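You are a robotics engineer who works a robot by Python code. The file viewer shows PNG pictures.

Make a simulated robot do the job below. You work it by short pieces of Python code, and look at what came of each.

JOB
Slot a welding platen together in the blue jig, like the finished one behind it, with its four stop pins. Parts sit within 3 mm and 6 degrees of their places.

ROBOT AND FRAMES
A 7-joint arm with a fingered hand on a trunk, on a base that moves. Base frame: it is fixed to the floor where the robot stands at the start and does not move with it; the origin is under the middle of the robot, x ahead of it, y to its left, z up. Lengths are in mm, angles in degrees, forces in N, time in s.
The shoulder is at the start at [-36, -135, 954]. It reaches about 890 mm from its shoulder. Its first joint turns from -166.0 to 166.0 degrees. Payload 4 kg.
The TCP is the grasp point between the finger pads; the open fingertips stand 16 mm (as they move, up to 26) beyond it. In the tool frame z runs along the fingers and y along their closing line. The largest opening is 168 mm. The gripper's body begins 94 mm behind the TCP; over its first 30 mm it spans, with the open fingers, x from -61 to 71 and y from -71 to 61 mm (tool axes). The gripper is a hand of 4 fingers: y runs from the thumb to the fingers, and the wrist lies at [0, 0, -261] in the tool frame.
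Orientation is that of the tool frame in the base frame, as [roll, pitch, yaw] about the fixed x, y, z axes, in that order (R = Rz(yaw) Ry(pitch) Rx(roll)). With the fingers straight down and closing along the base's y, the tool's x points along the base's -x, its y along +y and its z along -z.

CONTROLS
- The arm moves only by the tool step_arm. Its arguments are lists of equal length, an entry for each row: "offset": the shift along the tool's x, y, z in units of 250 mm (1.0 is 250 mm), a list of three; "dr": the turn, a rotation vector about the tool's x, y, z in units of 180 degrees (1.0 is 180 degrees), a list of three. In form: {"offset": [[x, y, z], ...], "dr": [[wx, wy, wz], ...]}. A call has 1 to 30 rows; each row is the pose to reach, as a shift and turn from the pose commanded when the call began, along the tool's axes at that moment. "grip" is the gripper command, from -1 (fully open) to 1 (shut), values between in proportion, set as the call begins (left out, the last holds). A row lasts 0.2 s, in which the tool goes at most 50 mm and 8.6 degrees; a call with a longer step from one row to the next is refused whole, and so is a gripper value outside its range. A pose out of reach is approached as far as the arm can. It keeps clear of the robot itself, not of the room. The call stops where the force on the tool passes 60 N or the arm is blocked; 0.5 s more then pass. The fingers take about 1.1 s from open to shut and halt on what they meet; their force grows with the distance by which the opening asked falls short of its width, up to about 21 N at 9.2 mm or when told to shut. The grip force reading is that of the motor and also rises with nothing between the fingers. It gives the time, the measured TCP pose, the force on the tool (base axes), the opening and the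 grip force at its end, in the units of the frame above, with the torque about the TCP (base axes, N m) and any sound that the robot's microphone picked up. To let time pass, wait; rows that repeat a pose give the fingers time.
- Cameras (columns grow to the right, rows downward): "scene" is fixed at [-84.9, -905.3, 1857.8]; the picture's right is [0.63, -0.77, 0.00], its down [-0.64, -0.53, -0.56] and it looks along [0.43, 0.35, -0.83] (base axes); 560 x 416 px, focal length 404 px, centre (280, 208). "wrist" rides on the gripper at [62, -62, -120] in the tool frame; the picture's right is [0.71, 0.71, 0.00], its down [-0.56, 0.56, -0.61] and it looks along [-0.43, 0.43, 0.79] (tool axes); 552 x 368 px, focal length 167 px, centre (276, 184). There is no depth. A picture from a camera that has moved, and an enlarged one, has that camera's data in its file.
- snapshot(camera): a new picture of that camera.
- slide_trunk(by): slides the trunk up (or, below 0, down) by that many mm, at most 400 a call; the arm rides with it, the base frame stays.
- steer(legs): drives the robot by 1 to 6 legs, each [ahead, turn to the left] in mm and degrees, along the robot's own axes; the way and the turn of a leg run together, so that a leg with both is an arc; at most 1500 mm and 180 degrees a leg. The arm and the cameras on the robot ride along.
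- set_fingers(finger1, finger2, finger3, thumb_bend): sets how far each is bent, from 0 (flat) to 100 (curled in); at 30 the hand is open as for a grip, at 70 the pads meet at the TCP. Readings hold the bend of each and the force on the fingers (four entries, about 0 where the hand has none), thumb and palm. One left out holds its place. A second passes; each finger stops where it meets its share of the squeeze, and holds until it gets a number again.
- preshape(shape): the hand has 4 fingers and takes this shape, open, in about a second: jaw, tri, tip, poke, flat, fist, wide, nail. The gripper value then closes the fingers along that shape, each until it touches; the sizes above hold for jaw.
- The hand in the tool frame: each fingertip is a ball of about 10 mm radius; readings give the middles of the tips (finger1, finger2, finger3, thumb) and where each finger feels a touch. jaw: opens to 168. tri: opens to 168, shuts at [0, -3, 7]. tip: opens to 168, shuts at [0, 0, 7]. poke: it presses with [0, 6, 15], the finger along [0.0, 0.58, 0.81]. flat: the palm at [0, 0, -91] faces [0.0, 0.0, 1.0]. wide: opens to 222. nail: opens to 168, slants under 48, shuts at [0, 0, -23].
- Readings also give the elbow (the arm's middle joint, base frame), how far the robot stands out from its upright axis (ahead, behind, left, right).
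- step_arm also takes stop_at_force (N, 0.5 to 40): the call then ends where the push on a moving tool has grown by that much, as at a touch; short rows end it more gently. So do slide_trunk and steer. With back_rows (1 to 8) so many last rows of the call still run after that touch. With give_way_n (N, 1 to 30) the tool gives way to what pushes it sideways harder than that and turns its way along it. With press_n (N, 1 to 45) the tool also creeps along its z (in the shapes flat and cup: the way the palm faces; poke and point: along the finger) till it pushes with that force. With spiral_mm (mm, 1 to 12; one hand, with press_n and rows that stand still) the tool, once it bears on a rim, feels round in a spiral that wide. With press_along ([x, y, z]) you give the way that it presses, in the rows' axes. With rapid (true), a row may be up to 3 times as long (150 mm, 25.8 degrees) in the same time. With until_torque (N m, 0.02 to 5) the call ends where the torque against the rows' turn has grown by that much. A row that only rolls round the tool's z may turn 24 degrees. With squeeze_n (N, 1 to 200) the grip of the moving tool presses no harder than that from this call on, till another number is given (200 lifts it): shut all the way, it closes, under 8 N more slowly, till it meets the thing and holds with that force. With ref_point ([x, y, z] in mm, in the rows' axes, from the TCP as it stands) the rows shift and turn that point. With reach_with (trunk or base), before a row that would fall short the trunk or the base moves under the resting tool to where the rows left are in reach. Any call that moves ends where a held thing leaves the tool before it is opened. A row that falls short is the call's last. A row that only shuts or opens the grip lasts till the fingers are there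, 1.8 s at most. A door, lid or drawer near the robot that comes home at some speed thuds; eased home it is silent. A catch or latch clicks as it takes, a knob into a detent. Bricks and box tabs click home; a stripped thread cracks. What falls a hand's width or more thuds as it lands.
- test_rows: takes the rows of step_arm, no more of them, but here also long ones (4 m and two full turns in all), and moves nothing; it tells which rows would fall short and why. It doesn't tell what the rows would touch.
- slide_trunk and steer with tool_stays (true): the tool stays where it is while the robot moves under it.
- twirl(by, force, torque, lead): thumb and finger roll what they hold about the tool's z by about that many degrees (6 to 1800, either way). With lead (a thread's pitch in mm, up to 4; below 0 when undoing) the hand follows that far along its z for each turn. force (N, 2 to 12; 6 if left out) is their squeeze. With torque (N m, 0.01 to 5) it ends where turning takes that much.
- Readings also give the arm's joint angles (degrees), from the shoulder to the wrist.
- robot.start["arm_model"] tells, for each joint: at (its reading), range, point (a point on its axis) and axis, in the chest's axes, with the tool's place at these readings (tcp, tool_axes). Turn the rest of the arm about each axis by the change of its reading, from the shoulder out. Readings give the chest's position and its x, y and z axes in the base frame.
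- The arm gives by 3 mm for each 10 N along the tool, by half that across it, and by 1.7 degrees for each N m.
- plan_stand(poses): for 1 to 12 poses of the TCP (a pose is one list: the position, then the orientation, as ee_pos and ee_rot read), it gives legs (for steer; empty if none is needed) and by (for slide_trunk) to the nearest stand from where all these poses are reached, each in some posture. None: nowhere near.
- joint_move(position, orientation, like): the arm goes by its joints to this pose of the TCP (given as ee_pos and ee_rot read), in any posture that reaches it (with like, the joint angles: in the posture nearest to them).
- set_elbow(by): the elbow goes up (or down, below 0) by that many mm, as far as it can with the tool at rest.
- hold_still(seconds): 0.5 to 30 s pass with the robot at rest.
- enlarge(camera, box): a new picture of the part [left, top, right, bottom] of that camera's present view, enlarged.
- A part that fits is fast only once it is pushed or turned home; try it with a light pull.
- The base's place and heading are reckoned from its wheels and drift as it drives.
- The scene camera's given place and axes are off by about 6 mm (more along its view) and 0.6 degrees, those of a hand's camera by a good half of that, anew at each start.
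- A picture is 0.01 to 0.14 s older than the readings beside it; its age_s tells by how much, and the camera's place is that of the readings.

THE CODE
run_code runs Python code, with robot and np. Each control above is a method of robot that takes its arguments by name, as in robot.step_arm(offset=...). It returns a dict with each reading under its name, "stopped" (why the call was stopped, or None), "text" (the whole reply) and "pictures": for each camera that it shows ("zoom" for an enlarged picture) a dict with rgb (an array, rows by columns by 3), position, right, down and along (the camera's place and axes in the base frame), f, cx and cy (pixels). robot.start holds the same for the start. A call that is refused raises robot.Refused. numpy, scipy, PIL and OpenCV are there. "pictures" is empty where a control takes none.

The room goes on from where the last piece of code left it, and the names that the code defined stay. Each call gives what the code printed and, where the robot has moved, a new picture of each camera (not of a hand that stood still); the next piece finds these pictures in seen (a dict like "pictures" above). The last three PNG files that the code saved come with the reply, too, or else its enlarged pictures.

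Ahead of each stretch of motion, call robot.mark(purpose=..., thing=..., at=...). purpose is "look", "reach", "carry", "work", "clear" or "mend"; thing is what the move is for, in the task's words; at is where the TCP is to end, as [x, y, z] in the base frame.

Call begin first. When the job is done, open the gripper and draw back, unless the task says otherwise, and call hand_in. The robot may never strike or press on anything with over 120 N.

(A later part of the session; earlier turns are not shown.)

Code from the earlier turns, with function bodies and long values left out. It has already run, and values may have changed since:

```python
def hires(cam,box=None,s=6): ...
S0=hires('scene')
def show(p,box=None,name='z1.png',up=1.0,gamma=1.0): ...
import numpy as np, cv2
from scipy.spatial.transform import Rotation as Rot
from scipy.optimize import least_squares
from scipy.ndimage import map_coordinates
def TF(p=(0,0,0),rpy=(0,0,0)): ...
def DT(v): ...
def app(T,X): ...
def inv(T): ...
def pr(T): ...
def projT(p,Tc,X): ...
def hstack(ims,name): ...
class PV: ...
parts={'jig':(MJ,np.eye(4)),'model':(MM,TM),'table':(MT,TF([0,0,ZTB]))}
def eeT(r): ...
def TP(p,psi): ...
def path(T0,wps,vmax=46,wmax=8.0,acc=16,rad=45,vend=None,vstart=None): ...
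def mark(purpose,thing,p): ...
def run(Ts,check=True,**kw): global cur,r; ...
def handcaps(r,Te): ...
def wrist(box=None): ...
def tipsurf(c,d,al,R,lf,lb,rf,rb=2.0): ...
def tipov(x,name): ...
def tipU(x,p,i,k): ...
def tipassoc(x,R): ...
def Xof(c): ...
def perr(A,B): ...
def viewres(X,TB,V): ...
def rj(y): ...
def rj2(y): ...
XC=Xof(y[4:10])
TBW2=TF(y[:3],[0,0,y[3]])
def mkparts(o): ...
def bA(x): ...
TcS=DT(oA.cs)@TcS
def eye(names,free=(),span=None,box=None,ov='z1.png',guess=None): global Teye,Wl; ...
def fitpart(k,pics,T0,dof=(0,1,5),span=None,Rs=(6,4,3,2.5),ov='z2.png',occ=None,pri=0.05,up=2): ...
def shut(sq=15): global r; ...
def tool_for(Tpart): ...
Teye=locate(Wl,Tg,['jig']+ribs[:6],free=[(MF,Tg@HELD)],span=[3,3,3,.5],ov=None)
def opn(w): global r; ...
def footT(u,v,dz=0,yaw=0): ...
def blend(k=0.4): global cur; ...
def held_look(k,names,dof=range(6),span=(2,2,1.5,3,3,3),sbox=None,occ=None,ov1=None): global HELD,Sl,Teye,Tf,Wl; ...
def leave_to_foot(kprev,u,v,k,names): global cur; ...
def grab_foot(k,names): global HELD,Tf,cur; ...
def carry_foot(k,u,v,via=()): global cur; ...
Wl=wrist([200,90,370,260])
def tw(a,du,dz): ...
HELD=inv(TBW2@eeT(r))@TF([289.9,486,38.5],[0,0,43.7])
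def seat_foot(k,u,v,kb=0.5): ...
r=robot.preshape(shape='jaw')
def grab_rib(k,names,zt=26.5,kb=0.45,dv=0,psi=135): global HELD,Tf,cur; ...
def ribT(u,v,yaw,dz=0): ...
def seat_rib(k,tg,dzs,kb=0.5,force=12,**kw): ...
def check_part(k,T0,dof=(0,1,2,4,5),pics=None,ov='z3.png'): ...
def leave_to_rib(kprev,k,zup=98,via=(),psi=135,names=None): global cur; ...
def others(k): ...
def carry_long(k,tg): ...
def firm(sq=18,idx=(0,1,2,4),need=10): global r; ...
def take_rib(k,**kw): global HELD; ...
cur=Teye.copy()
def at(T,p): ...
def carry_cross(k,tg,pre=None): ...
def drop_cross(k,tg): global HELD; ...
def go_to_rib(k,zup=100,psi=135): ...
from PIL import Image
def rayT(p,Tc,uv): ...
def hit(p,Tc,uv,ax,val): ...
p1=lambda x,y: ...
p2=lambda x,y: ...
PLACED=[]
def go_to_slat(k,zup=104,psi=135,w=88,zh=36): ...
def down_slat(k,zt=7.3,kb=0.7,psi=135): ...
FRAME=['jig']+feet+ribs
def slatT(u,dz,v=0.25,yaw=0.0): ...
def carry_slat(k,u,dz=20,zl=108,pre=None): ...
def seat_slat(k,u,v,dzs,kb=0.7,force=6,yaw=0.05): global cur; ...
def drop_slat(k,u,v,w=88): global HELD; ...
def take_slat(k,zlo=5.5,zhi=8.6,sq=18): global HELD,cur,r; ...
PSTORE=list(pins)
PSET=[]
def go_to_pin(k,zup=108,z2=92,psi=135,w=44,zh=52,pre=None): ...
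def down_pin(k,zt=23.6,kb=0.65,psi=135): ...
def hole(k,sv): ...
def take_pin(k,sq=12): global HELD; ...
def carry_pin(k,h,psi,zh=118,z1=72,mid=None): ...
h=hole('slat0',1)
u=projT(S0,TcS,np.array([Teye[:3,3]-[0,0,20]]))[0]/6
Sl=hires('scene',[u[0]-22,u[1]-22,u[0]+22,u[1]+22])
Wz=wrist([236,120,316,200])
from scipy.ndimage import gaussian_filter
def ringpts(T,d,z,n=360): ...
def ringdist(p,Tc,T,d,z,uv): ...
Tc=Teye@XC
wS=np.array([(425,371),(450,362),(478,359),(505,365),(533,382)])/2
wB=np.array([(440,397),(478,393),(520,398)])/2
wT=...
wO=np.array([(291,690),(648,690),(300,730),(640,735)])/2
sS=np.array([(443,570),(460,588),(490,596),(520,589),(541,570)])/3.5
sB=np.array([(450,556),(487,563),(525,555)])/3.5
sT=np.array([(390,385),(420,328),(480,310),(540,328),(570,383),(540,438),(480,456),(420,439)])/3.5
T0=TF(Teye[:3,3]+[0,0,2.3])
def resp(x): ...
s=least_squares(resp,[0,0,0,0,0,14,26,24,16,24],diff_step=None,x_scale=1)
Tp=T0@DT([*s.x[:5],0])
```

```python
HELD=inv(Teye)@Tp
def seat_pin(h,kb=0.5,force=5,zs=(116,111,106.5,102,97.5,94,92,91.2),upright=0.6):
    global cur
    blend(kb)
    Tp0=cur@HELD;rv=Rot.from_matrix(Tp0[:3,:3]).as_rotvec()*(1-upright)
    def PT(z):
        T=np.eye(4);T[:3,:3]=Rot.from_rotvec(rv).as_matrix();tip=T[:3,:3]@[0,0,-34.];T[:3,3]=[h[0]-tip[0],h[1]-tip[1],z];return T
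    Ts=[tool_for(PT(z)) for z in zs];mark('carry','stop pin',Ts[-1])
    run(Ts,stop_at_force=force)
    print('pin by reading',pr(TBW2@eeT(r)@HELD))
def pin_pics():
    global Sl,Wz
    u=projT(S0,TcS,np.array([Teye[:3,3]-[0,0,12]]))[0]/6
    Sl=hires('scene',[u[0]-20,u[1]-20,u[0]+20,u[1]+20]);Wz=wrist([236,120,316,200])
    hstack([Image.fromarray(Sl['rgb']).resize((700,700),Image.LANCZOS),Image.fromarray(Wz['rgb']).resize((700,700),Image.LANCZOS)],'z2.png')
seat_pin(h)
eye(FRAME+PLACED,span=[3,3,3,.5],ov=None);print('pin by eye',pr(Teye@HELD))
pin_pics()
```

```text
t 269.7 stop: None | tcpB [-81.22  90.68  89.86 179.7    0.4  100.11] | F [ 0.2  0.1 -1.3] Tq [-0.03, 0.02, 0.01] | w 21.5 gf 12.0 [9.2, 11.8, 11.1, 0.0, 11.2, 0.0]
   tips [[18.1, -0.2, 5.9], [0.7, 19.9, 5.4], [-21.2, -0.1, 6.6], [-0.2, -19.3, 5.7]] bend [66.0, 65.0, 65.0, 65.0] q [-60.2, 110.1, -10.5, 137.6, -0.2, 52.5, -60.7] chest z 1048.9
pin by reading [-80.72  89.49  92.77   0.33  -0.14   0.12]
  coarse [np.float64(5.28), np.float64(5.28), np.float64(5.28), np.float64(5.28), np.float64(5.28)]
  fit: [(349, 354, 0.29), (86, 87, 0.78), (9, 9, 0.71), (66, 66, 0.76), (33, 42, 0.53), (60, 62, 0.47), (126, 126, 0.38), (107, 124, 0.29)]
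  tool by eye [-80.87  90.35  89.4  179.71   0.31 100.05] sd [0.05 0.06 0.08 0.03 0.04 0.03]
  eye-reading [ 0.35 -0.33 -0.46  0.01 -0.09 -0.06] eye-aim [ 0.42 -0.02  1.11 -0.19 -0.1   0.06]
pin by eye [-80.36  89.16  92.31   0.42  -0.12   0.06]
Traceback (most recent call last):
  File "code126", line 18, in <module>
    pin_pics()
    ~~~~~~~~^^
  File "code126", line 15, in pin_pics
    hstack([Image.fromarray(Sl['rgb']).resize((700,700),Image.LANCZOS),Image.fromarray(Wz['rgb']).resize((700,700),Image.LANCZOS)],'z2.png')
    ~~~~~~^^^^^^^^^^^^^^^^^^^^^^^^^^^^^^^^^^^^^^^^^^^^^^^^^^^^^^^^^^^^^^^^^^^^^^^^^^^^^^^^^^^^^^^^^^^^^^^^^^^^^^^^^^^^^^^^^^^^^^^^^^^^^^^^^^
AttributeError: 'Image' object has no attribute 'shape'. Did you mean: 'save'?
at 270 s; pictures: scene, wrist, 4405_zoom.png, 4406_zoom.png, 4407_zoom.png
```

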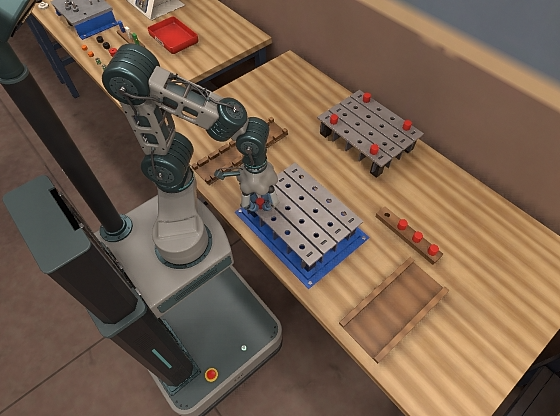

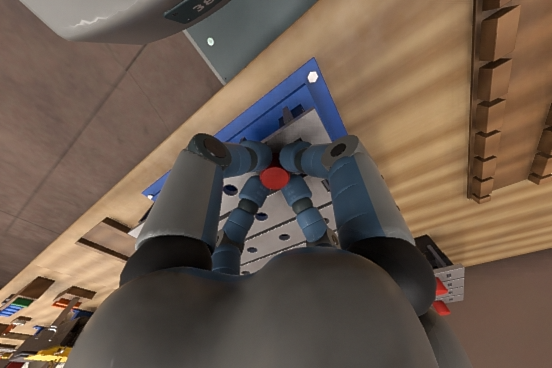

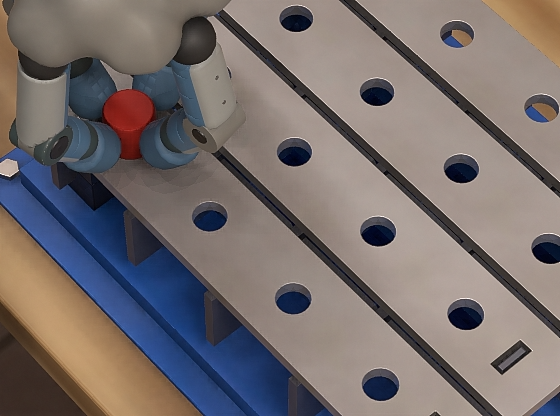

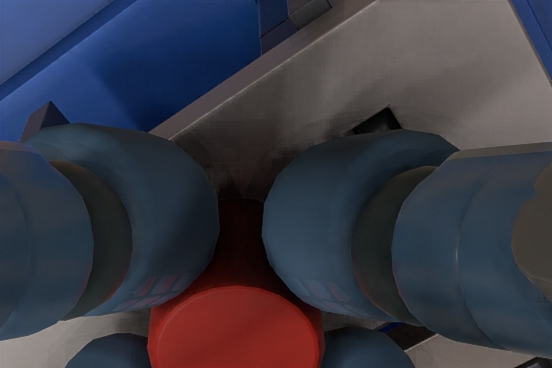

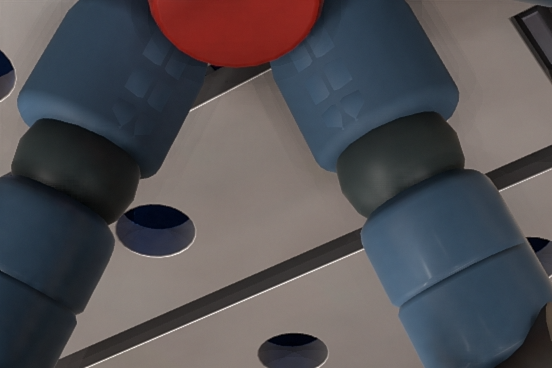

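```python
def pin_pics():
    global Sl,Wz
    u=projT(S0,TcS,np.array([Teye[:3,3]-[0,0,12]]))[0]/6
    Sl=hires('scene',[u[0]-20,u[1]-20,u[0]+20,u[1]+20]);Wz=wrist([236,120,316,200])
    hstack([cv2.resize(p['rgb'],(700,700),interpolation=cv2.INTER_CUBIC) for p in (Sl,Wz)],'z2.png')
def leave_pin(k,h):
    mark('clear','stop pin',cur);opn(44);parts[k]=(parts[k][0],TF([h[0],h[1],91.9]));PSET.append(k);blend(0.5)
leave_pin('pin0',h)
go_to_pin('pin1',zup=126,z2=94)
```

```text
t 270.8 stop: None | tcpB [-81.69  90.49  89.66 179.7    0.4  100.11] | F [0.8 0.1 0.6] Tq [0.0, -0.01, -0.01] | w 45.0 gf 0.0 [0.0, 0.0, 0.1, 0.0, 0.0, 0.0]
   tips [[31.0, -0.2, 6.2], [0.2, 31.2, 7.5], [-32.3, -0.5, 6.0], [-0.2, -32.1, 6.9]] bend [60.0, 60.0, 59.0, 59.0] q [-60.2, 110.2, -10.5, 137.6, -0.2, 52.4, -60.8] chest z 1048.9
[-81.  90. 100. 100.] [-79.  88. 123. 100.] [-55.  63. 123. 103.] [-25.  33. 120. 107.] [  5.   2. 116. 111.] [ 35. -28. 113. 115.] [ 64. -59. 109. 118.] [ 94. -89. 106. 122.] [ 124. -120.  102.  126.] [ 154. -150.   99.  130.] [ 183. -180.   95.  134.] [ 203. -200.   79.  135.] [ 211. -208.   60.  135.] [ 214. -212.   52.  135.] t 274.1 stop: None | tcpB [ 213.38 -211.9    52.86  179.9    -0.2   135.41] | F [ 0.4  0.8 -0.4] Tq [0.0, 0.02, -0.04] | w 45.0 gf 0.1 [0.0, 0.1, 0.0, 0.0, 0.1, 0.1]
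   tips [[31.0, -0.2, 6.2], [0.2, 31.2, 7.5], [-32.3, -0.5, 6.0], [-0.2, -32.1, 6.9]] bend [60.0, 60.0, 59.0, 59.0] q [-5.5, 49.1, 51.9, 55.3, 0.0, 73.0, -89.6] chest z 1048.3
  coarse [np.float64(5.54), np.float64(5.54), np.float64(5.54), np.float64(5.54), np.float64(5.54)]
  fit: [(93, 107, 0.66), (16, 22, 1.22), (272, 272, 0.29), (485, 485, 0.37)]
  tool by eye [ 213.24 -212.19   51.76 -179.94   -0.13  135.1 ] sd [0.07 0.05 0.11 0.01 0.01 0.05]
  eye-reading [-0.14 -0.29 -1.1   0.16  0.07 -0.32] eye-aim [-1.21 -0.19 -0.24  0.06 -0.13  0.1 ]
at 274 s; pictures: scene, wrist, z1.png
```

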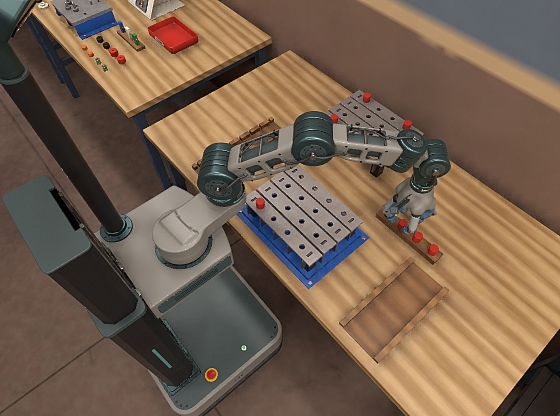

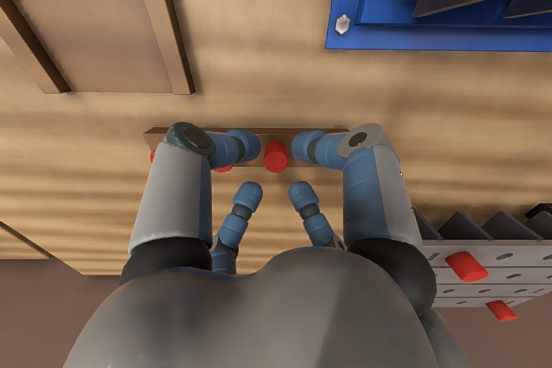

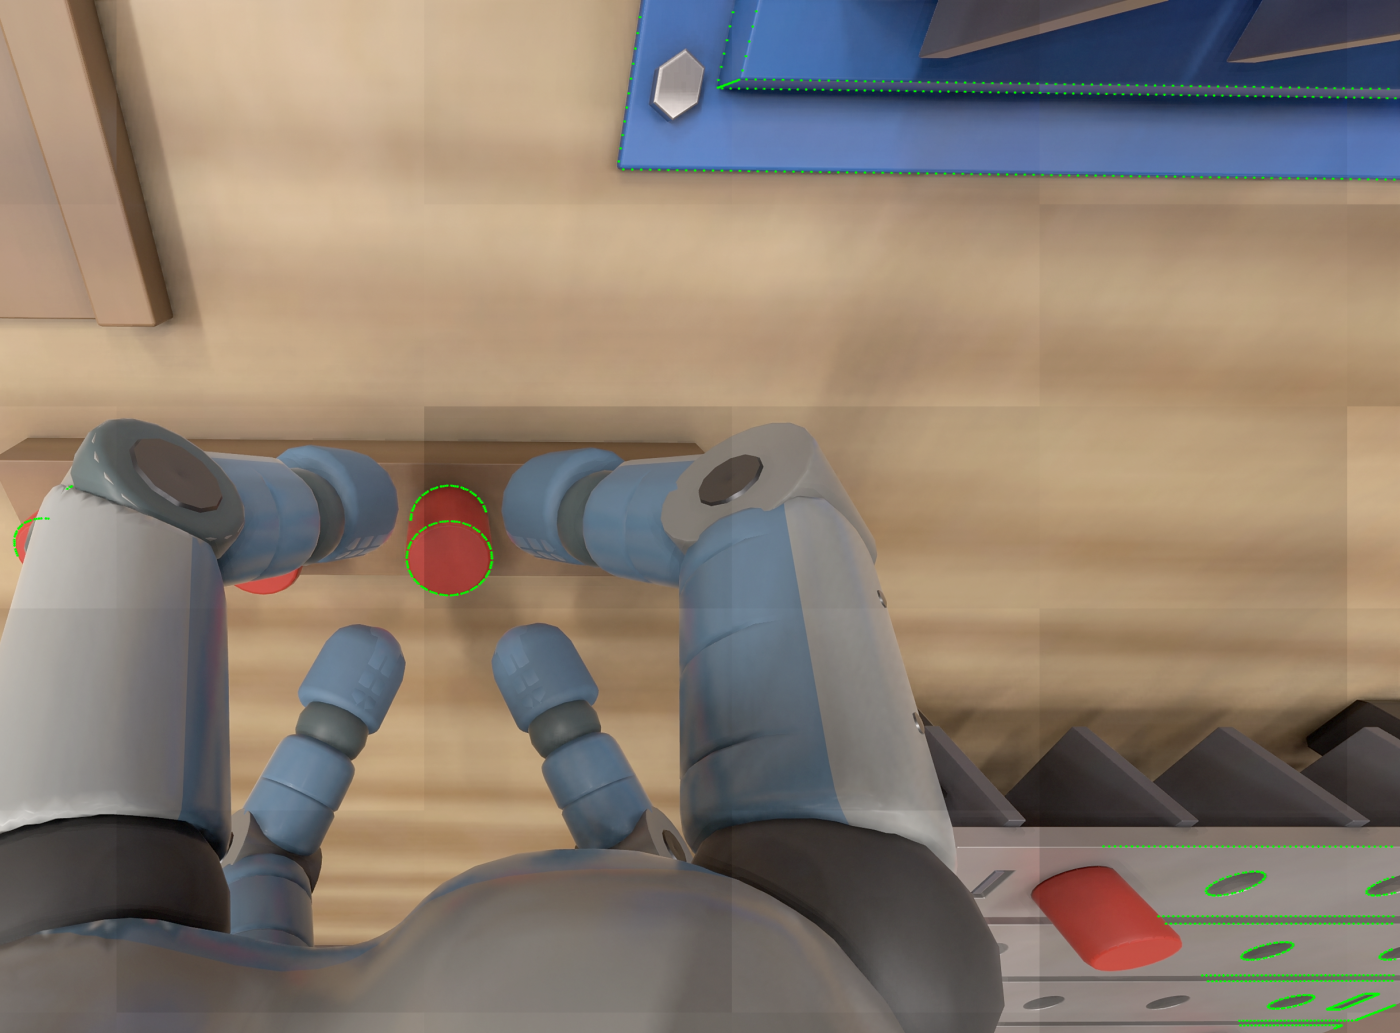

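```python
def ring_edges(p,Tc,T,d,z,angs,R=5):
    c=T[:3,3];az=np.arctan2(*(Tc[:3,3]-c)[[1,0]]);im=gaussian_filter(p['rgb'].astype(float),(0.8,0.8,0));out=[]
    Rz=T[:3,:3]
    for a in az+np.radians(angs):
        P=np.array([[d/2*np.cos(a+e),d/2*np.sin(a+e),z] for e in(-.02,0,.02)])@Rz.T+c
        q=projT(p,Tc,P);t=q[2]-q[0];n=np.array([t[1],-t[0]]);n/=np.linalg.norm(n);s=np.arange(-R,R+.01,.25)
        w=q[1]+s[:,None]*n;pf=np.stack([map_coordinates(im[...,k],[w[:,1]-.5,w[:,0]-.5],order=1) for k in range(3)],1)
        g=np.linalg.norm(np.gradient(pf,axis=0),axis=1)*np.exp(-(s/(1.6*R))**2);out.append(w[np.argmax(g)])
    return np.array(out)
def pin_look(k,h):
    global HELD,Tp
    parts[k]=(parts[k][0],TF([0,0,-999]))
    eye(FRAME+PLACED,span=[4,4,4,.7],ov=None);pin_pics();Tc=Teye@XC
    T0=TF(Teye[:3,3]+[0,0,-HELD[2,3]]);T=T0
    rings=[(15.2,-39.9,np.arange(-40,41,8)),(25.76,-23.85,np.arange(-14,15,7)),(25.76,-1,np.arange(95,266,10))]
    x=np.zeros(5)
    for R in (1.6,0.9,0.6):
        obs=[(p,C,d,z,wt,ring_edges(p,C,T,d,z,an,R*px)) for p,C,wt,px in((Wz,Tc,1,6.5),(Sl,TcS,2,2.1)) for d,z,an in rings]
        f=lambda x:np.r_[np.concatenate([wt*ringdist(p,C,T0@DT([*x,0]),d,z,uv) for p,C,d,z,wt,uv in obs]),0.3*x[3:5],0.5*x[2]]
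        s=least_squares(f,x,loss='soft_l1');x=s.x;T=T0@DT([*x,0])
    Tp=T;HELD=inv(Teye)@T
    print('pin',pr(T),'rms',np.sqrt(np.mean(s.fun**2)).round(2),'tip-hole',app(T,np.array([0,0,-39.9]))-h)
    ims=[]
    for p,C in((Sl,TcS),(Wz,Tc)):
        k_=700/p['rgb'].shape[0];im=cv2.resize(p['rgb'],(700,700),interpolation=cv2.INTER_CUBIC)
        for pp,CC,d,z,wt,uv in obs:
            if pp is p:
                for q in projT(p,C,ringpts(T,d,z,48)): cv2.circle(im,tuple(int(round(a)) for a in q*k_-.5),1,(0,255,0),-1)
                for q in uv: cv2.circle(im,tuple(int(round(a)) for a in q*k_-.5),2,(255,255,0),-1)
        ims.append(im)
    hstack(ims,'z2.png')
down_pin('pin1')
take_pin('pin1')
h=hole('slat3',1);print(h)
carry_pin('pin1',h,90,zh=115,mid=110)
pin_look('pin1',h)
```

```text
t 275.1 stop: None | tcpB [ 213.03 -211.05   21.46  180.     -0.2   135.21] | F [-1.2 -0.1  0.2] Tq [-0.02, 0.02, 0.0] | w 45.0 gf 0.1 [0.0, 0.0, 0.0, 0.1, 0.1, 0.1]
   tips [[31.0, -0.2, 6.2], [0.2, 31.2, 7.5], [-32.3, -0.5, 6.0], [-0.2, -32.1, 6.9]] bend [60.0, 60.0, 59.0, 59.0] q [-6.1, 49.6, 54.2, 56.8, 0.0, 69.1, -89.6] chest z 1048.3
  coarse [np.float64(5.94), np.float64(5.94), np.float64(5.94), np.float64(5.94), np.float64(5.94)]
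  fit: [(104, 126, 0.64), (34, 48, 1.05), (212, 212, 0.42), (150, 156, 0.4)]
  tool by eye [ 214.3  -211.18   23.45 -179.93   -0.09  135.11] sd [0.07 0.05 0.07 0.01 0.02 0.05]
  eye-reading [ 1.27 -0.14  1.99  0.07  0.11 -0.1 ] eye-aim [-0.15  0.82 -0.15  0.07 -0.09  0.11]
  fit: [(123, 144, 0.6)]
   pin1 [ 214.45 -212.14   26.4     0.      0.      0.  ] sd [0.06 0.07]
offset [ 0.15 -0.95  2.95]
t 276.4 stop: None | tcpB [ 212.91 -210.97   21.86  180.     -0.2   135.21] | F [-0.8  0.6 -0.3] Tq [0.04, 0.01, -0.02] | w 24.2 gf 6.2 [1.3, 0.6, 0.6, 0.0, 0.3, 0.0]
   tips [[18.3, 0.5, 7.0], [-0.5, 22.4, 6.5], [-23.7, 0.0, 7.7], [-0.2, -21.4, 6.5]] bend [65.0, 64.0, 63.0, 64.0] q [-6.1, 49.7, 54.2, 56.9, -0.1, 69.1, -89.6] chest z 1048.2
   touch [[10.7, 0.2, 7.3], [-1.7, 12.9, 7.5], [-15.0, 0.1, 6.8], None]
  forces [6.4, 8.1, 8.7, 0.1, 7.8, 0.0]
[[17.8, 0.1, 6.1], [0.1, 19.7, 7.0], [-22.2, -0.4, 6.9], [-0.1, -19.6, 5.8]] [6.4, 8.1, 8.7, 0.1, 7.8, 0.0]
[81.93 90.25 68.05]
[ 214. -212.   34.  135.] [ 214. -212.   54.  135.] [ 209. -200.   78.  133.] [ 195. -168.   94.  129.] [ 181. -135.  111.  124.] [165. -99. 121. 118.] [149. -62. 122. 112.] [132. -25. 122. 106.] [116.  12. 122. 100.] [101.  46. 121.  94.] [ 92.  67. 121.  90.] [ 85.  83. 117.  90.] [ 82.  90. 115.  90.] t 279.9 stop: None | tcpB [ 80.5   88.94 114.46 179.7   -0.1   90.11] | F [-0.   0.8 -0.4] Tq [-0.01, 0.0, -0.02] | w 21.9 gf 12.6 [9.2, 11.9, 11.8, 0.1, 10.3, 0.1]
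   tips [[17.8, 0.1, 6.1], [0.1, 19.7, 7.0], [-22.2, -0.4, 6.9], [-0.1, -19.6, 5.8]] bend [66.0, 65.0, 64.0, 65.0] q [-55.3, 85.2, 10.2, 108.7, -0.6, 60.9, -30.3] chest z 1049.2
  coarse [np.float64(5.79), np.float64(5.79), np.float64(5.79), np.float64(5.79), np.float64(5.79)]
  fit: [(301, 306, 1.48), (2, 2, 2.45), (2, 2, 1.07), (38, 38, 1.23), (254, 258, 0.89), (15, 16, 0.67), (66, 66, 0.49), (47, 49, 0.4), (318, 318, 0.81), (13, 14, 1.53), (266, 333, 1.01), (108, 110, 0.09), (283, 295, 0.49), (924, 933, 0.62), (445, 447, 1.04), (676, 681, 0.48)]
  tool by eye [ 81.43  89.67 114.09 179.65  -0.12  89.92] sd [0.02 0.03 0.06 0.01 0.03 0.01]
  eye-reading [ 0.93  0.72 -0.37 -0.05 -0.02 -0.19] eye-aim [-0.51 -0.59 -0.91 -0.35 -0.12 -0.08]
pin [ 81.52  88.07 116.83   0.63   0.4    0.  ] rms 0.86 tip-hole [-0.69 -1.75  8.88]
at 280 s; pictures: scene, wrist, z1.png, z2.png
```

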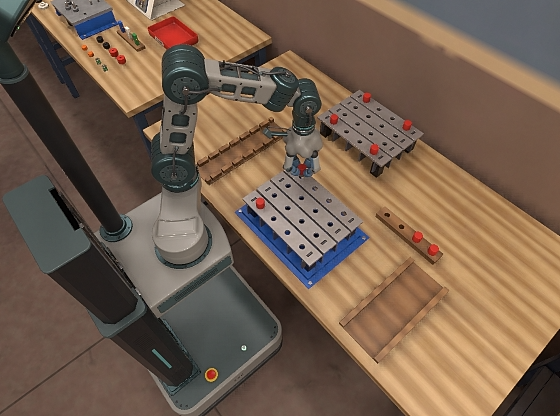

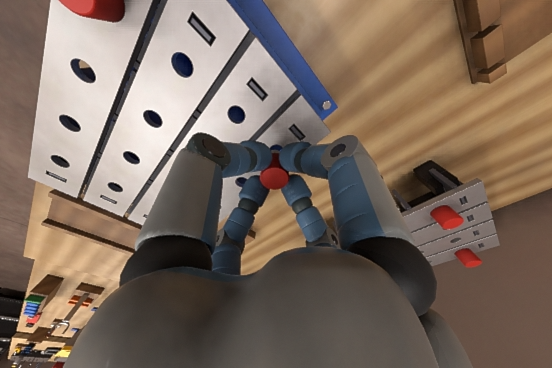

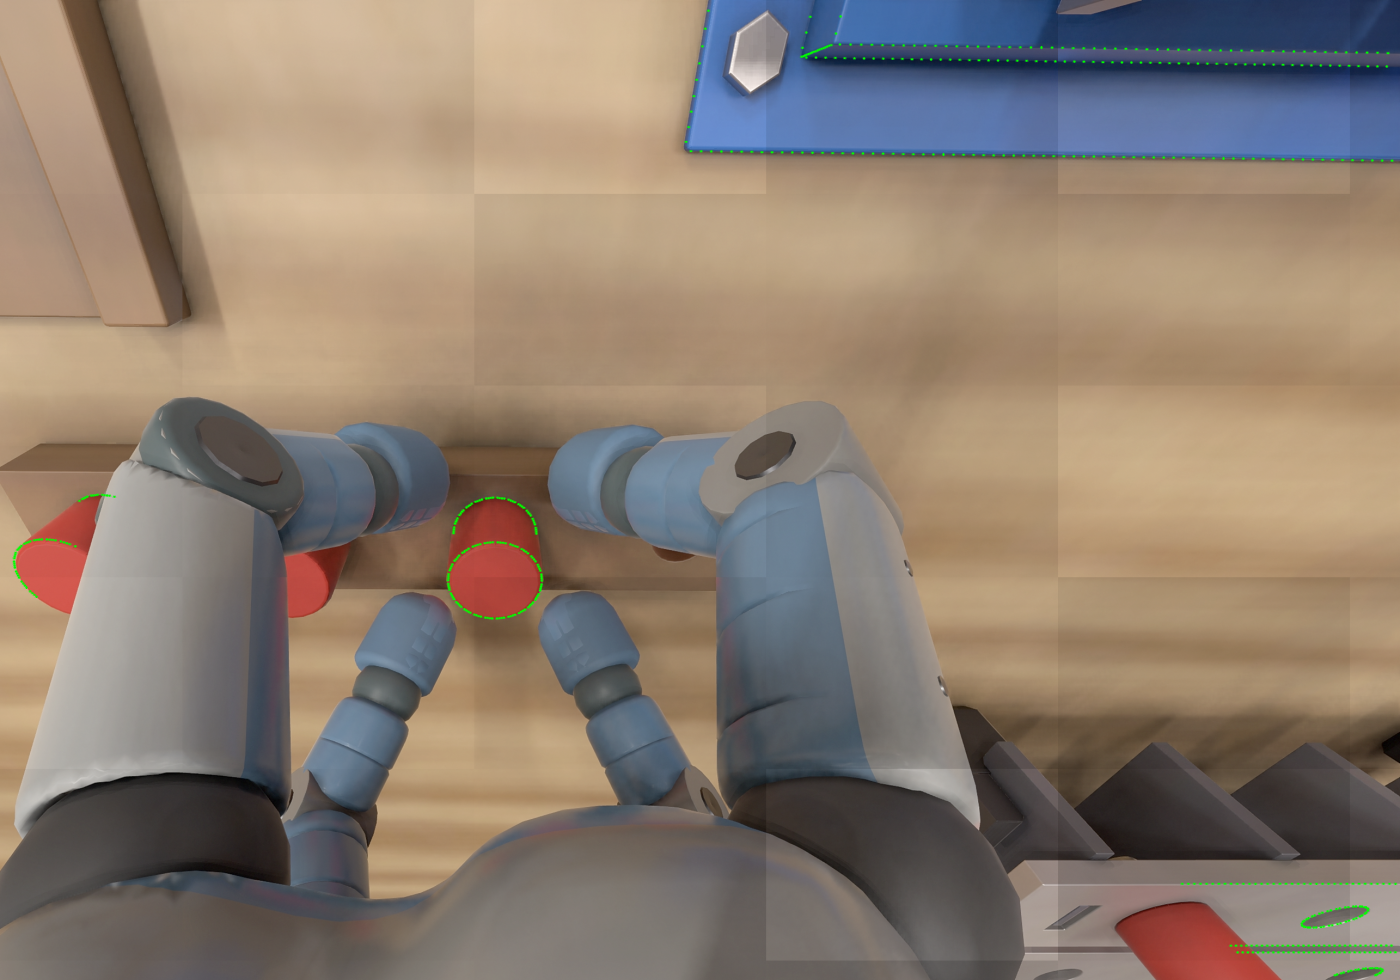

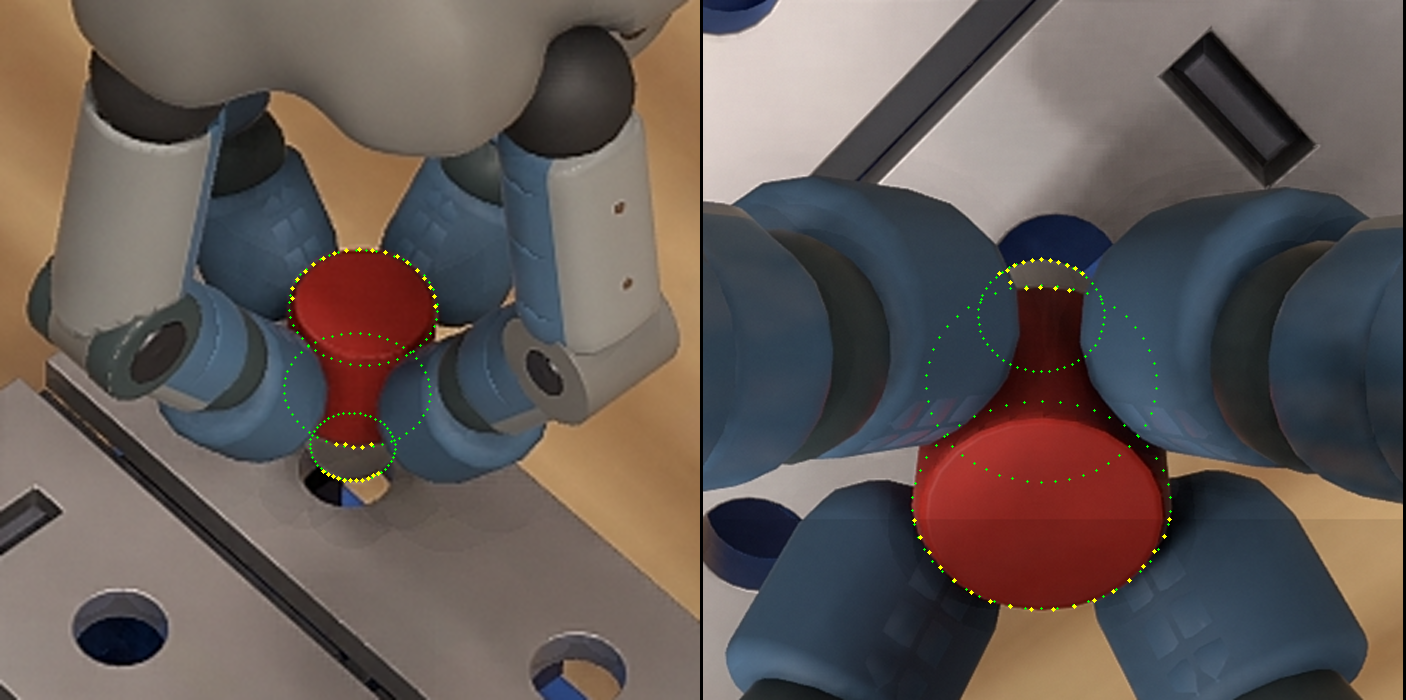

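```python
ZP=(114,110.5,106.5,102,97.5,94,92,91.2)
seat_pin(h,kb=0.6,zs=ZP)
eye(FRAME+PLACED,span=[3,3,3,.5],ov=None);print('pin by eye',pr(Teye@HELD))
pin_pics()
```

```text
t 282.0 stop: None | tcpB [ 81.47  91.45  89.96 179.7    0.5   90.11] | F [ 0.5 -0.5 -1.6] Tq [0.03, 0.0, 0.0] | w 21.9 gf 12.6 [9.0, 12.6, 12.4, 0.0, 10.8, 0.1]
   tips [[17.8, 0.1, 6.1], [0.1, 19.7, 7.0], [-22.2, -0.4, 6.9], [-0.1, -19.6, 5.8]] bend [66.0, 65.0, 64.0, 65.0] q [-56.1, 84.9, 12.5, 111.1, 0.5, 55.9, -30.3] chest z 1049.2
pin by reading [81.57 89.88 92.71  0.01  0.45  0.19]
  coarse [np.float64(5.69), np.float64(5.69), np.float64(5.69), np.float64(5.69), np.float64(5.69)]
  fit: [(293, 294, 0.66), (5, 5, 0.67), (224, 245, 1.11), (50, 51, 0.86), (52, 52, 0.99), (28, 28, 0.72), (316, 324, 0.74), (13, 13, 1.74), (175, 254, 1.48), (103, 104, 0.57), (190, 204, 0.39), (903, 912, 0.62), (440, 446, 0.81), (664, 672, 0.45)]
  tool by eye [ 82.28  92.    89.29 179.66   0.5   89.99] sd [0.02 0.02 0.05 0.01 0.02 0.01]
  eye-reading [ 0.81  0.54 -0.67 -0.04  0.   -0.12] eye-aim [0.3  0.3  0.84 0.2  0.22 0.05]
pin by eye [82.38 90.43 92.04  0.01  0.41  0.06]
at 282 s; pictures: scene, wrist, z2.png
```

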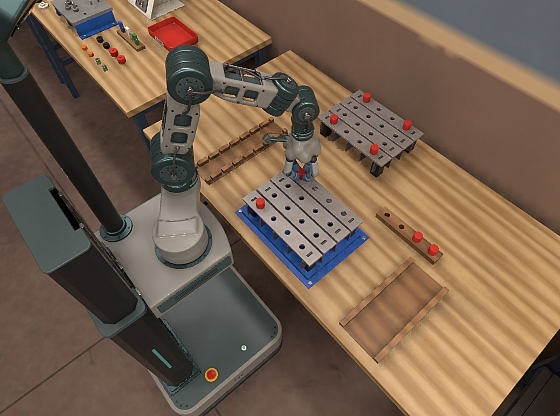

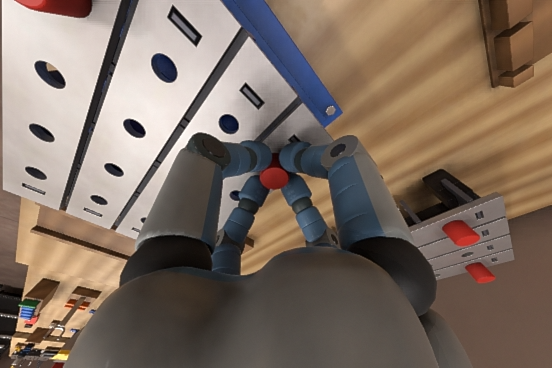

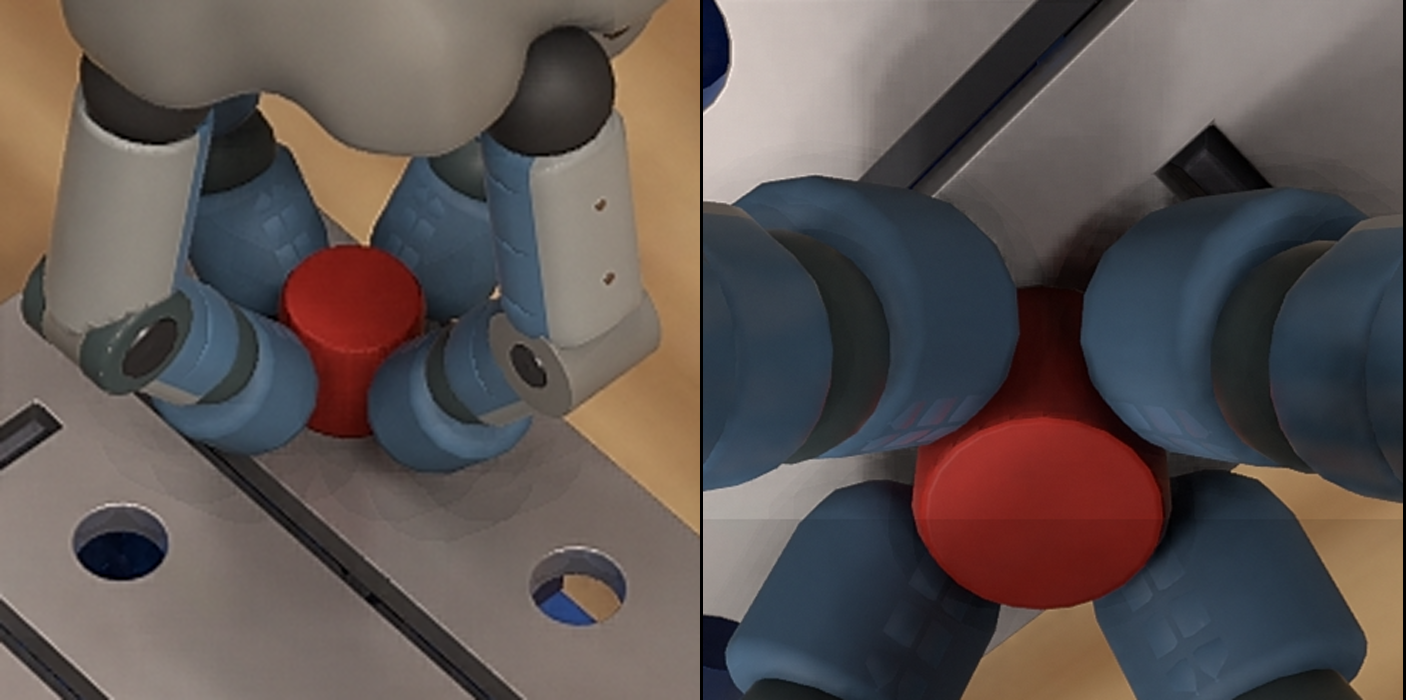

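```python
leave_pin('pin1',h)
go_to_pin('pin2',zup=126,z2=84)
assert np.abs(Teye[:2,3]-parts['pin2'][1][:2,3]).max()<4
down_pin('pin2')
```

```text
t 283.1 stop: None | tcpB [ 81.39  91.34  90.46 179.7    0.5   90.11] | F [ 0.1 -0.2  0.1] Tq [-0.01, 0.0, 0.0] | w 45.2 gf 0.0 [0.0, 0.0, 0.0, 0.0, 0.1, 0.1]
   tips [[32.6, 0.4, 7.0], [0.5, 32.7, 6.6], [-32.2, 0.5, 6.7], [-0.7, -30.8, 6.1]] bend [60.0, 59.0, 59.0, 59.0] q [-56.0, 84.9, 12.4, 111.0, 0.6, 56.0, -30.3] chest z 1049.2
[ 82.  92. 101.  90.] [ 83.  88. 123.  90.] [ 95.  58. 122.  95.] [109.  18. 117. 100.] [124. -22. 112. 105.] [139. -63. 107. 111.] [ 154. -103.  102.  116.] [ 168. -143.   97.  121.] [ 183. -183.   92.  127.] [ 198. -223.   87.  132.] [ 207. -248.   76.  135.] [ 212. -262.   60.  135.] [ 214. -268.   52.  135.] t 286.2 stop: None | tcpB [ 214.68 -267.03   50.16 -179.9    -0.2   135.21] | F [-0.1  0.1 -0.9] Tq [0.0, 0.0, 0.01] | w 45.2 gf 0.1 [0.0, 0.1, 0.0, 0.1, 0.0, 0.0]
   tips [[32.6, 0.4, 7.0], [0.5, 32.7, 6.6], [-32.2, 0.5, 6.7], [-0.7, -30.8, 6.1]] bend [59.0, 59.0, 59.0, 59.0] q [5.5, 39.6, 58.7, 43.3, 0.3, 78.2, -91.2] chest z 1049.1
  coarse [np.float64(5.05), np.float64(5.04), np.float64(5.04), np.float64(5.04), np.float64(5.04)]
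  fit: [(86, 102, 0.58), (192, 192, 0.32), (380, 452, 0.34)]
  tool by eye [ 214.89 -266.78   50.62 -179.89   -0.11  134.93] sd [0.09 0.07 0.13 0.02 0.01 0.05]
  eye-reading [ 0.21  0.24  0.46  0.01  0.09 -0.28] eye-aim [ 0.44  1.22 -1.38  0.11 -0.11 -0.07]
t 287.1 stop: None | tcpB [ 213.59 -266.61   23.46  180.     -0.1   135.21] | F [ 0.2 -0.2  0.2] Tq [0.01, 0.01, -0.02] | w 45.2 gf 0.1 [0.0, 0.1, 0.1, 0.1, 0.1, 0.0]
   tips [[32.6, 0.4, 7.0], [0.5, 32.7, 6.6], [-32.2, 0.5, 6.7], [-0.7, -30.8, 6.1]] bend [59.0, 59.0, 59.0, 59.0] q [4.7, 40.6, 60.8, 45.0, 0.1, 74.4, -91.3] chest z 1049.1
  coarse [np.float64(5.04), np.float64(5.04), np.float64(5.04), np.float64(5.04), np.float64(5.04)]
  fit: [(110, 126, 0.67), (133, 133, 0.38), (116, 170, 0.32)]
  tool by eye [ 214.7  -267.02   23.53 -179.91    0.1   134.9 ] sd [0.09 0.09 0.17 0.03 0.02 0.08]
  eye-reading [ 1.11 -0.41  0.07  0.09  0.2  -0.31] eye-aim [ 0.25  0.98 -0.07  0.09  0.1  -0.1 ]
  fit: [(124, 144, 0.69)]
   pin2 [ 214.45 -268.11   26.4     0.      0.      0.  ] sd [0.06 0.07]
offset [-0.25 -1.08  2.87]
at 287 s; pictures: scene, wrist, z1.png
```

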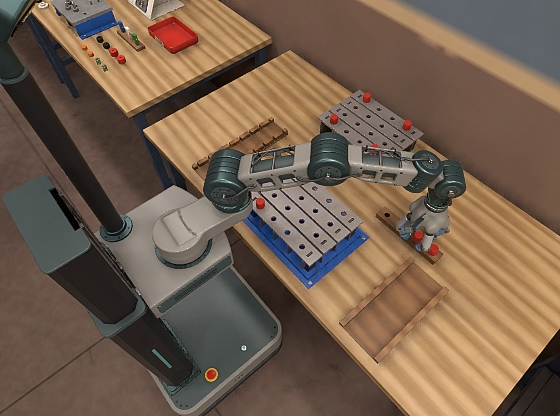

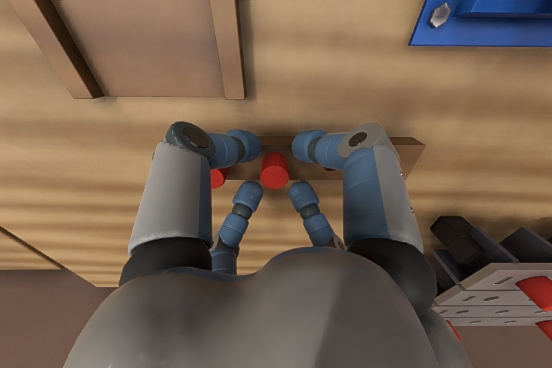

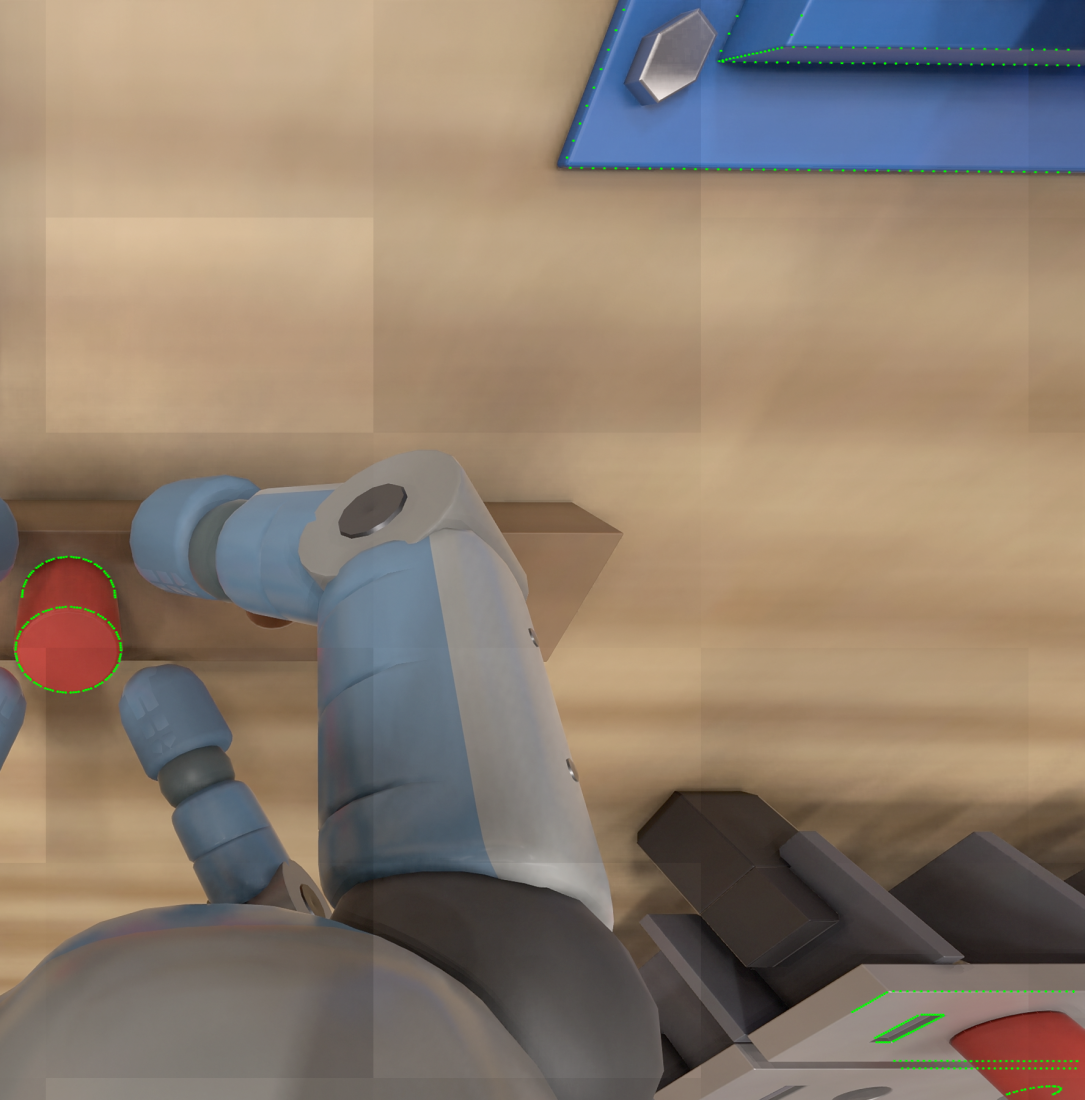

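```python
take_pin('pin2')
h=hole('slat0',-1);print(h)
carry_pin('pin2',h,90,zh=115,mid=125)
pin_look('pin2',h)
```

```text
t 288.4 stop: None | tcpB [ 213.73 -266.79   23.66  180.     -0.1   135.21] | F [ 0.5 -0.7  0.6] Tq [-0.01, 0.0, -0.04] | w 21.7 gf 8.1 [5.2, 6.0, 7.1, 0.0, 5.9, 0.0]
   tips [[20.0, -0.1, 6.4], [0.1, 20.1, 6.4], [-20.0, -0.2, 6.9], [0.1, -19.9, 6.0]] bend [65.0, 65.0, 65.0, 64.0] q [4.7, 40.6, 60.7, 45.0, 0.1, 74.4, -91.3] chest z 1049.1
   touch [[12.6, -0.4, 6.7], [-0.4, 13.9, 7.1], [-12.7, -0.2, 6.7], [0.0, -13.0, 7.7]]
  forces [7.2, 8.0, 10.0, 0.0, 8.5, 0.1]
[[20.2, -0.3, 5.7], [0.1, 20.1, 6.4], [-20.0, -0.2, 6.9], [0.2, -19.4, 6.5]] [7.2, 8.0, 10.0, 0.0, 8.5, 0.1]
[-80.76 -90.65  67.59]
[ 215. -268.   34.  135.] [ 215. -268.   55.  135.] [ 201. -260.   78.  133.] [ 170. -241.   93.  128.] [ 137. -221.  109.  123.] [ 103. -201.  120.  118.] [  67. -179.  123.  112.] [  32. -158.  122.  106.] [  -4. -137.  122.  100.] [ -37. -117.  121.   94.] [ -58. -104.  121.   90.] [-73. -95. 117.  90.] [-81. -91. 115.  90.] t 292.0 stop: None | tcpB [-81.49 -92.32 116.16 179.7    0.    90.21] | F [-0.6  0.8 -0.8] Tq [0.02, 0.01, 0.01] | w 21.2 gf 12.2 [9.8, 12.1, 12.0, 0.1, 12.5, 0.0]
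   tips [[20.0, -0.6, 6.6], [-0.2, 19.0, 7.2], [-20.0, -0.2, 6.9], [0.1, -19.7, 6.0]] bend [65.0, 65.0, 65.0, 65.0] q [-37.7, 109.4, 8.1, 110.8, -0.7, 61.0, -72.1] chest z 1048.4
  coarse [np.float64(5.38), np.float64(5.38), np.float64(5.38), np.float64(5.38), np.float64(5.38)]
  fit: [(305, 305, 0.41), (30, 35, 0.63), (179, 197, 0.63), (17, 17, 0.27), (30, 32, 0.9), (63, 66, 0.35), (13, 17, 0.37), (49, 49, 0.49), (62, 151, 0.79), (4, 4, 1.85), (231, 236, 0.4), (416, 437, 0.29), (389, 395, 0.2), (386, 404, 0.65)]
  tool by eye [-80.4  -92.72 115.55 179.59  -0.06  90.06] sd [0.05 0.04 0.07 0.01 0.02 0.02]
  eye-reading [ 1.09 -0.4  -0.61 -0.11 -0.06 -0.15] eye-aim [ 0.36 -2.07  0.55 -0.41 -0.06  0.06]
pin [-81.31 -92.76 118.69   1.75  -0.85  -0.01] rms 0.75 tip-hole [ 0.04 -0.89 11.21]
at 292 s; pictures: scene, wrist, z2.png
```

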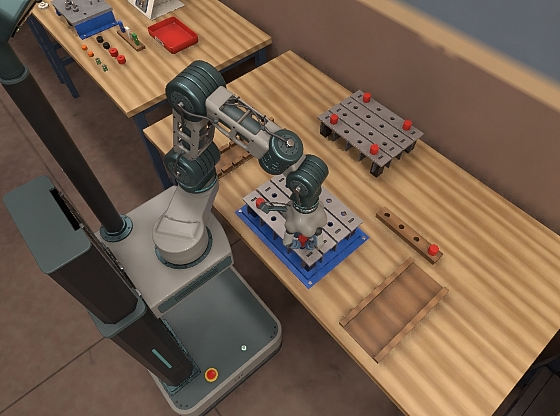

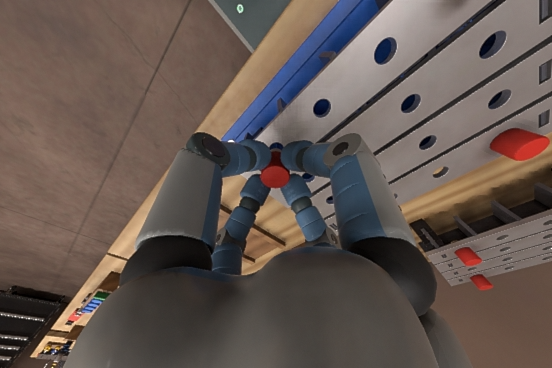

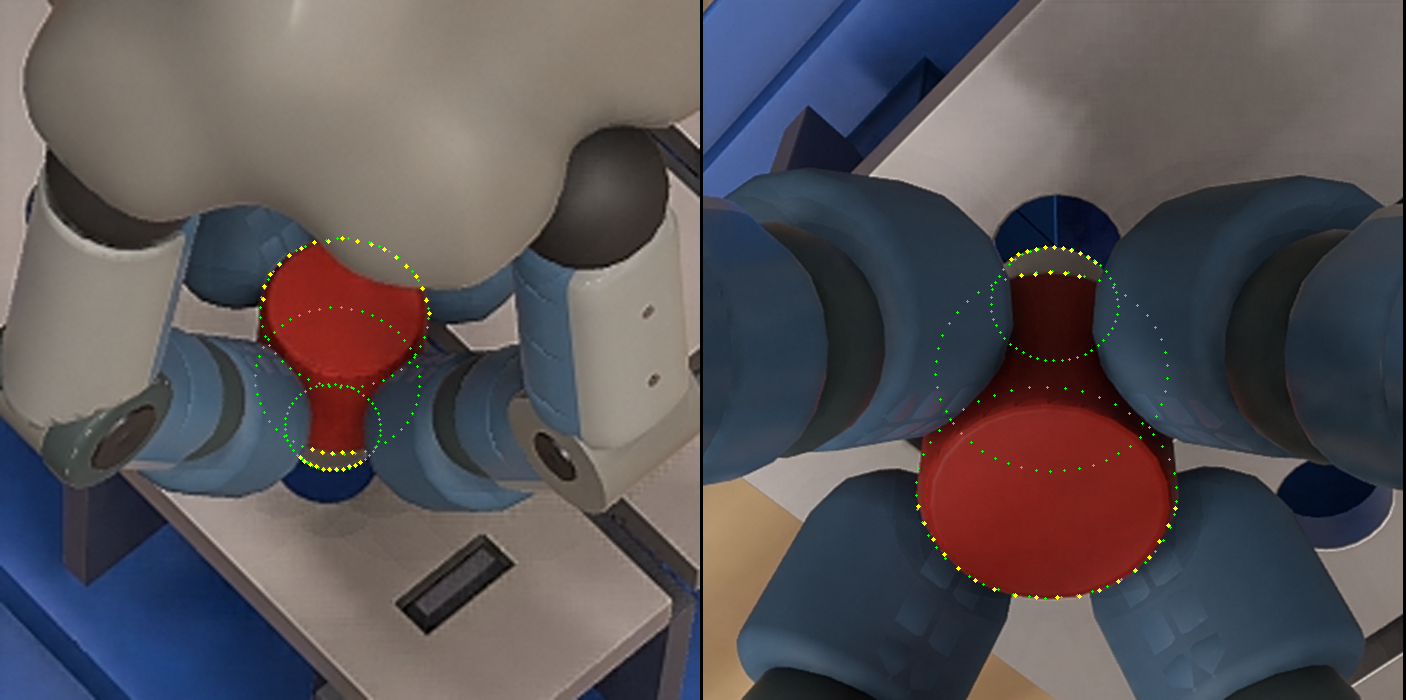

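```python
seat_pin(h,kb=0.65,zs=(115.5,111,106.5,102,97.5,94,92,91.2),upright=0.8)
eye(FRAME+PLACED,span=[3,3,3,.5],ov=None);print('pin by eye',pr(Teye@HELD))
pin_pics()
```

```text
t 294.1 stop: None | tcpB [ -80.54  -90.83   88.26 -179.6     1.3    90.21] | F [ 0.2 -0.1 -0.2] Tq [0.02, -0.01, 0.0] | w 21.0 gf 12.6 [9.8, 12.3, 12.0, 0.0, 12.1, 0.0]
   tips [[20.0, -0.6, 6.6], [-0.2, 19.0, 7.2], [-20.0, -0.2, 6.9], [0.0, -20.3, 7.0]] bend [65.0, 65.0, 65.0, 65.0] q [-39.2, 109.2, 10.2, 114.1, 1.4, 54.5, -72.1] chest z 1048.4
pin by reading [-81.41 -90.79  91.41   0.39  -0.04   0.14]
  coarse [np.float64(5.64), np.float64(5.64), np.float64(5.64), np.float64(5.64), np.float64(5.64)]
  fit: [(274, 275, 0.48), (12, 36, 1.16), (162, 170, 0.69), (22, 22, 0.35), (4, 4, 0.41), (72, 72, 0.48), (12, 12, 0.39), (58, 58, 0.6), (2, 2, 0.12), (158, 158, 0.32), (349, 356, 0.37), (228, 229, 0.22), (339, 358, 0.75)]
  tool by eye [ -79.61  -91.21   88.32 -179.68    1.31   90.11] sd [0.04 0.03 0.06 0.01 0.02 0.02]
  eye-reading [ 0.93 -0.39  0.07 -0.08  0.01 -0.1 ] eye-aim [ 0.37 -0.32  0.27  0.01 -0.03  0.05]
pin by eye [-80.48 -91.18  91.47   0.38  -0.13   0.04]
at 294 s; pictures: scene, wrist, z2.png
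```

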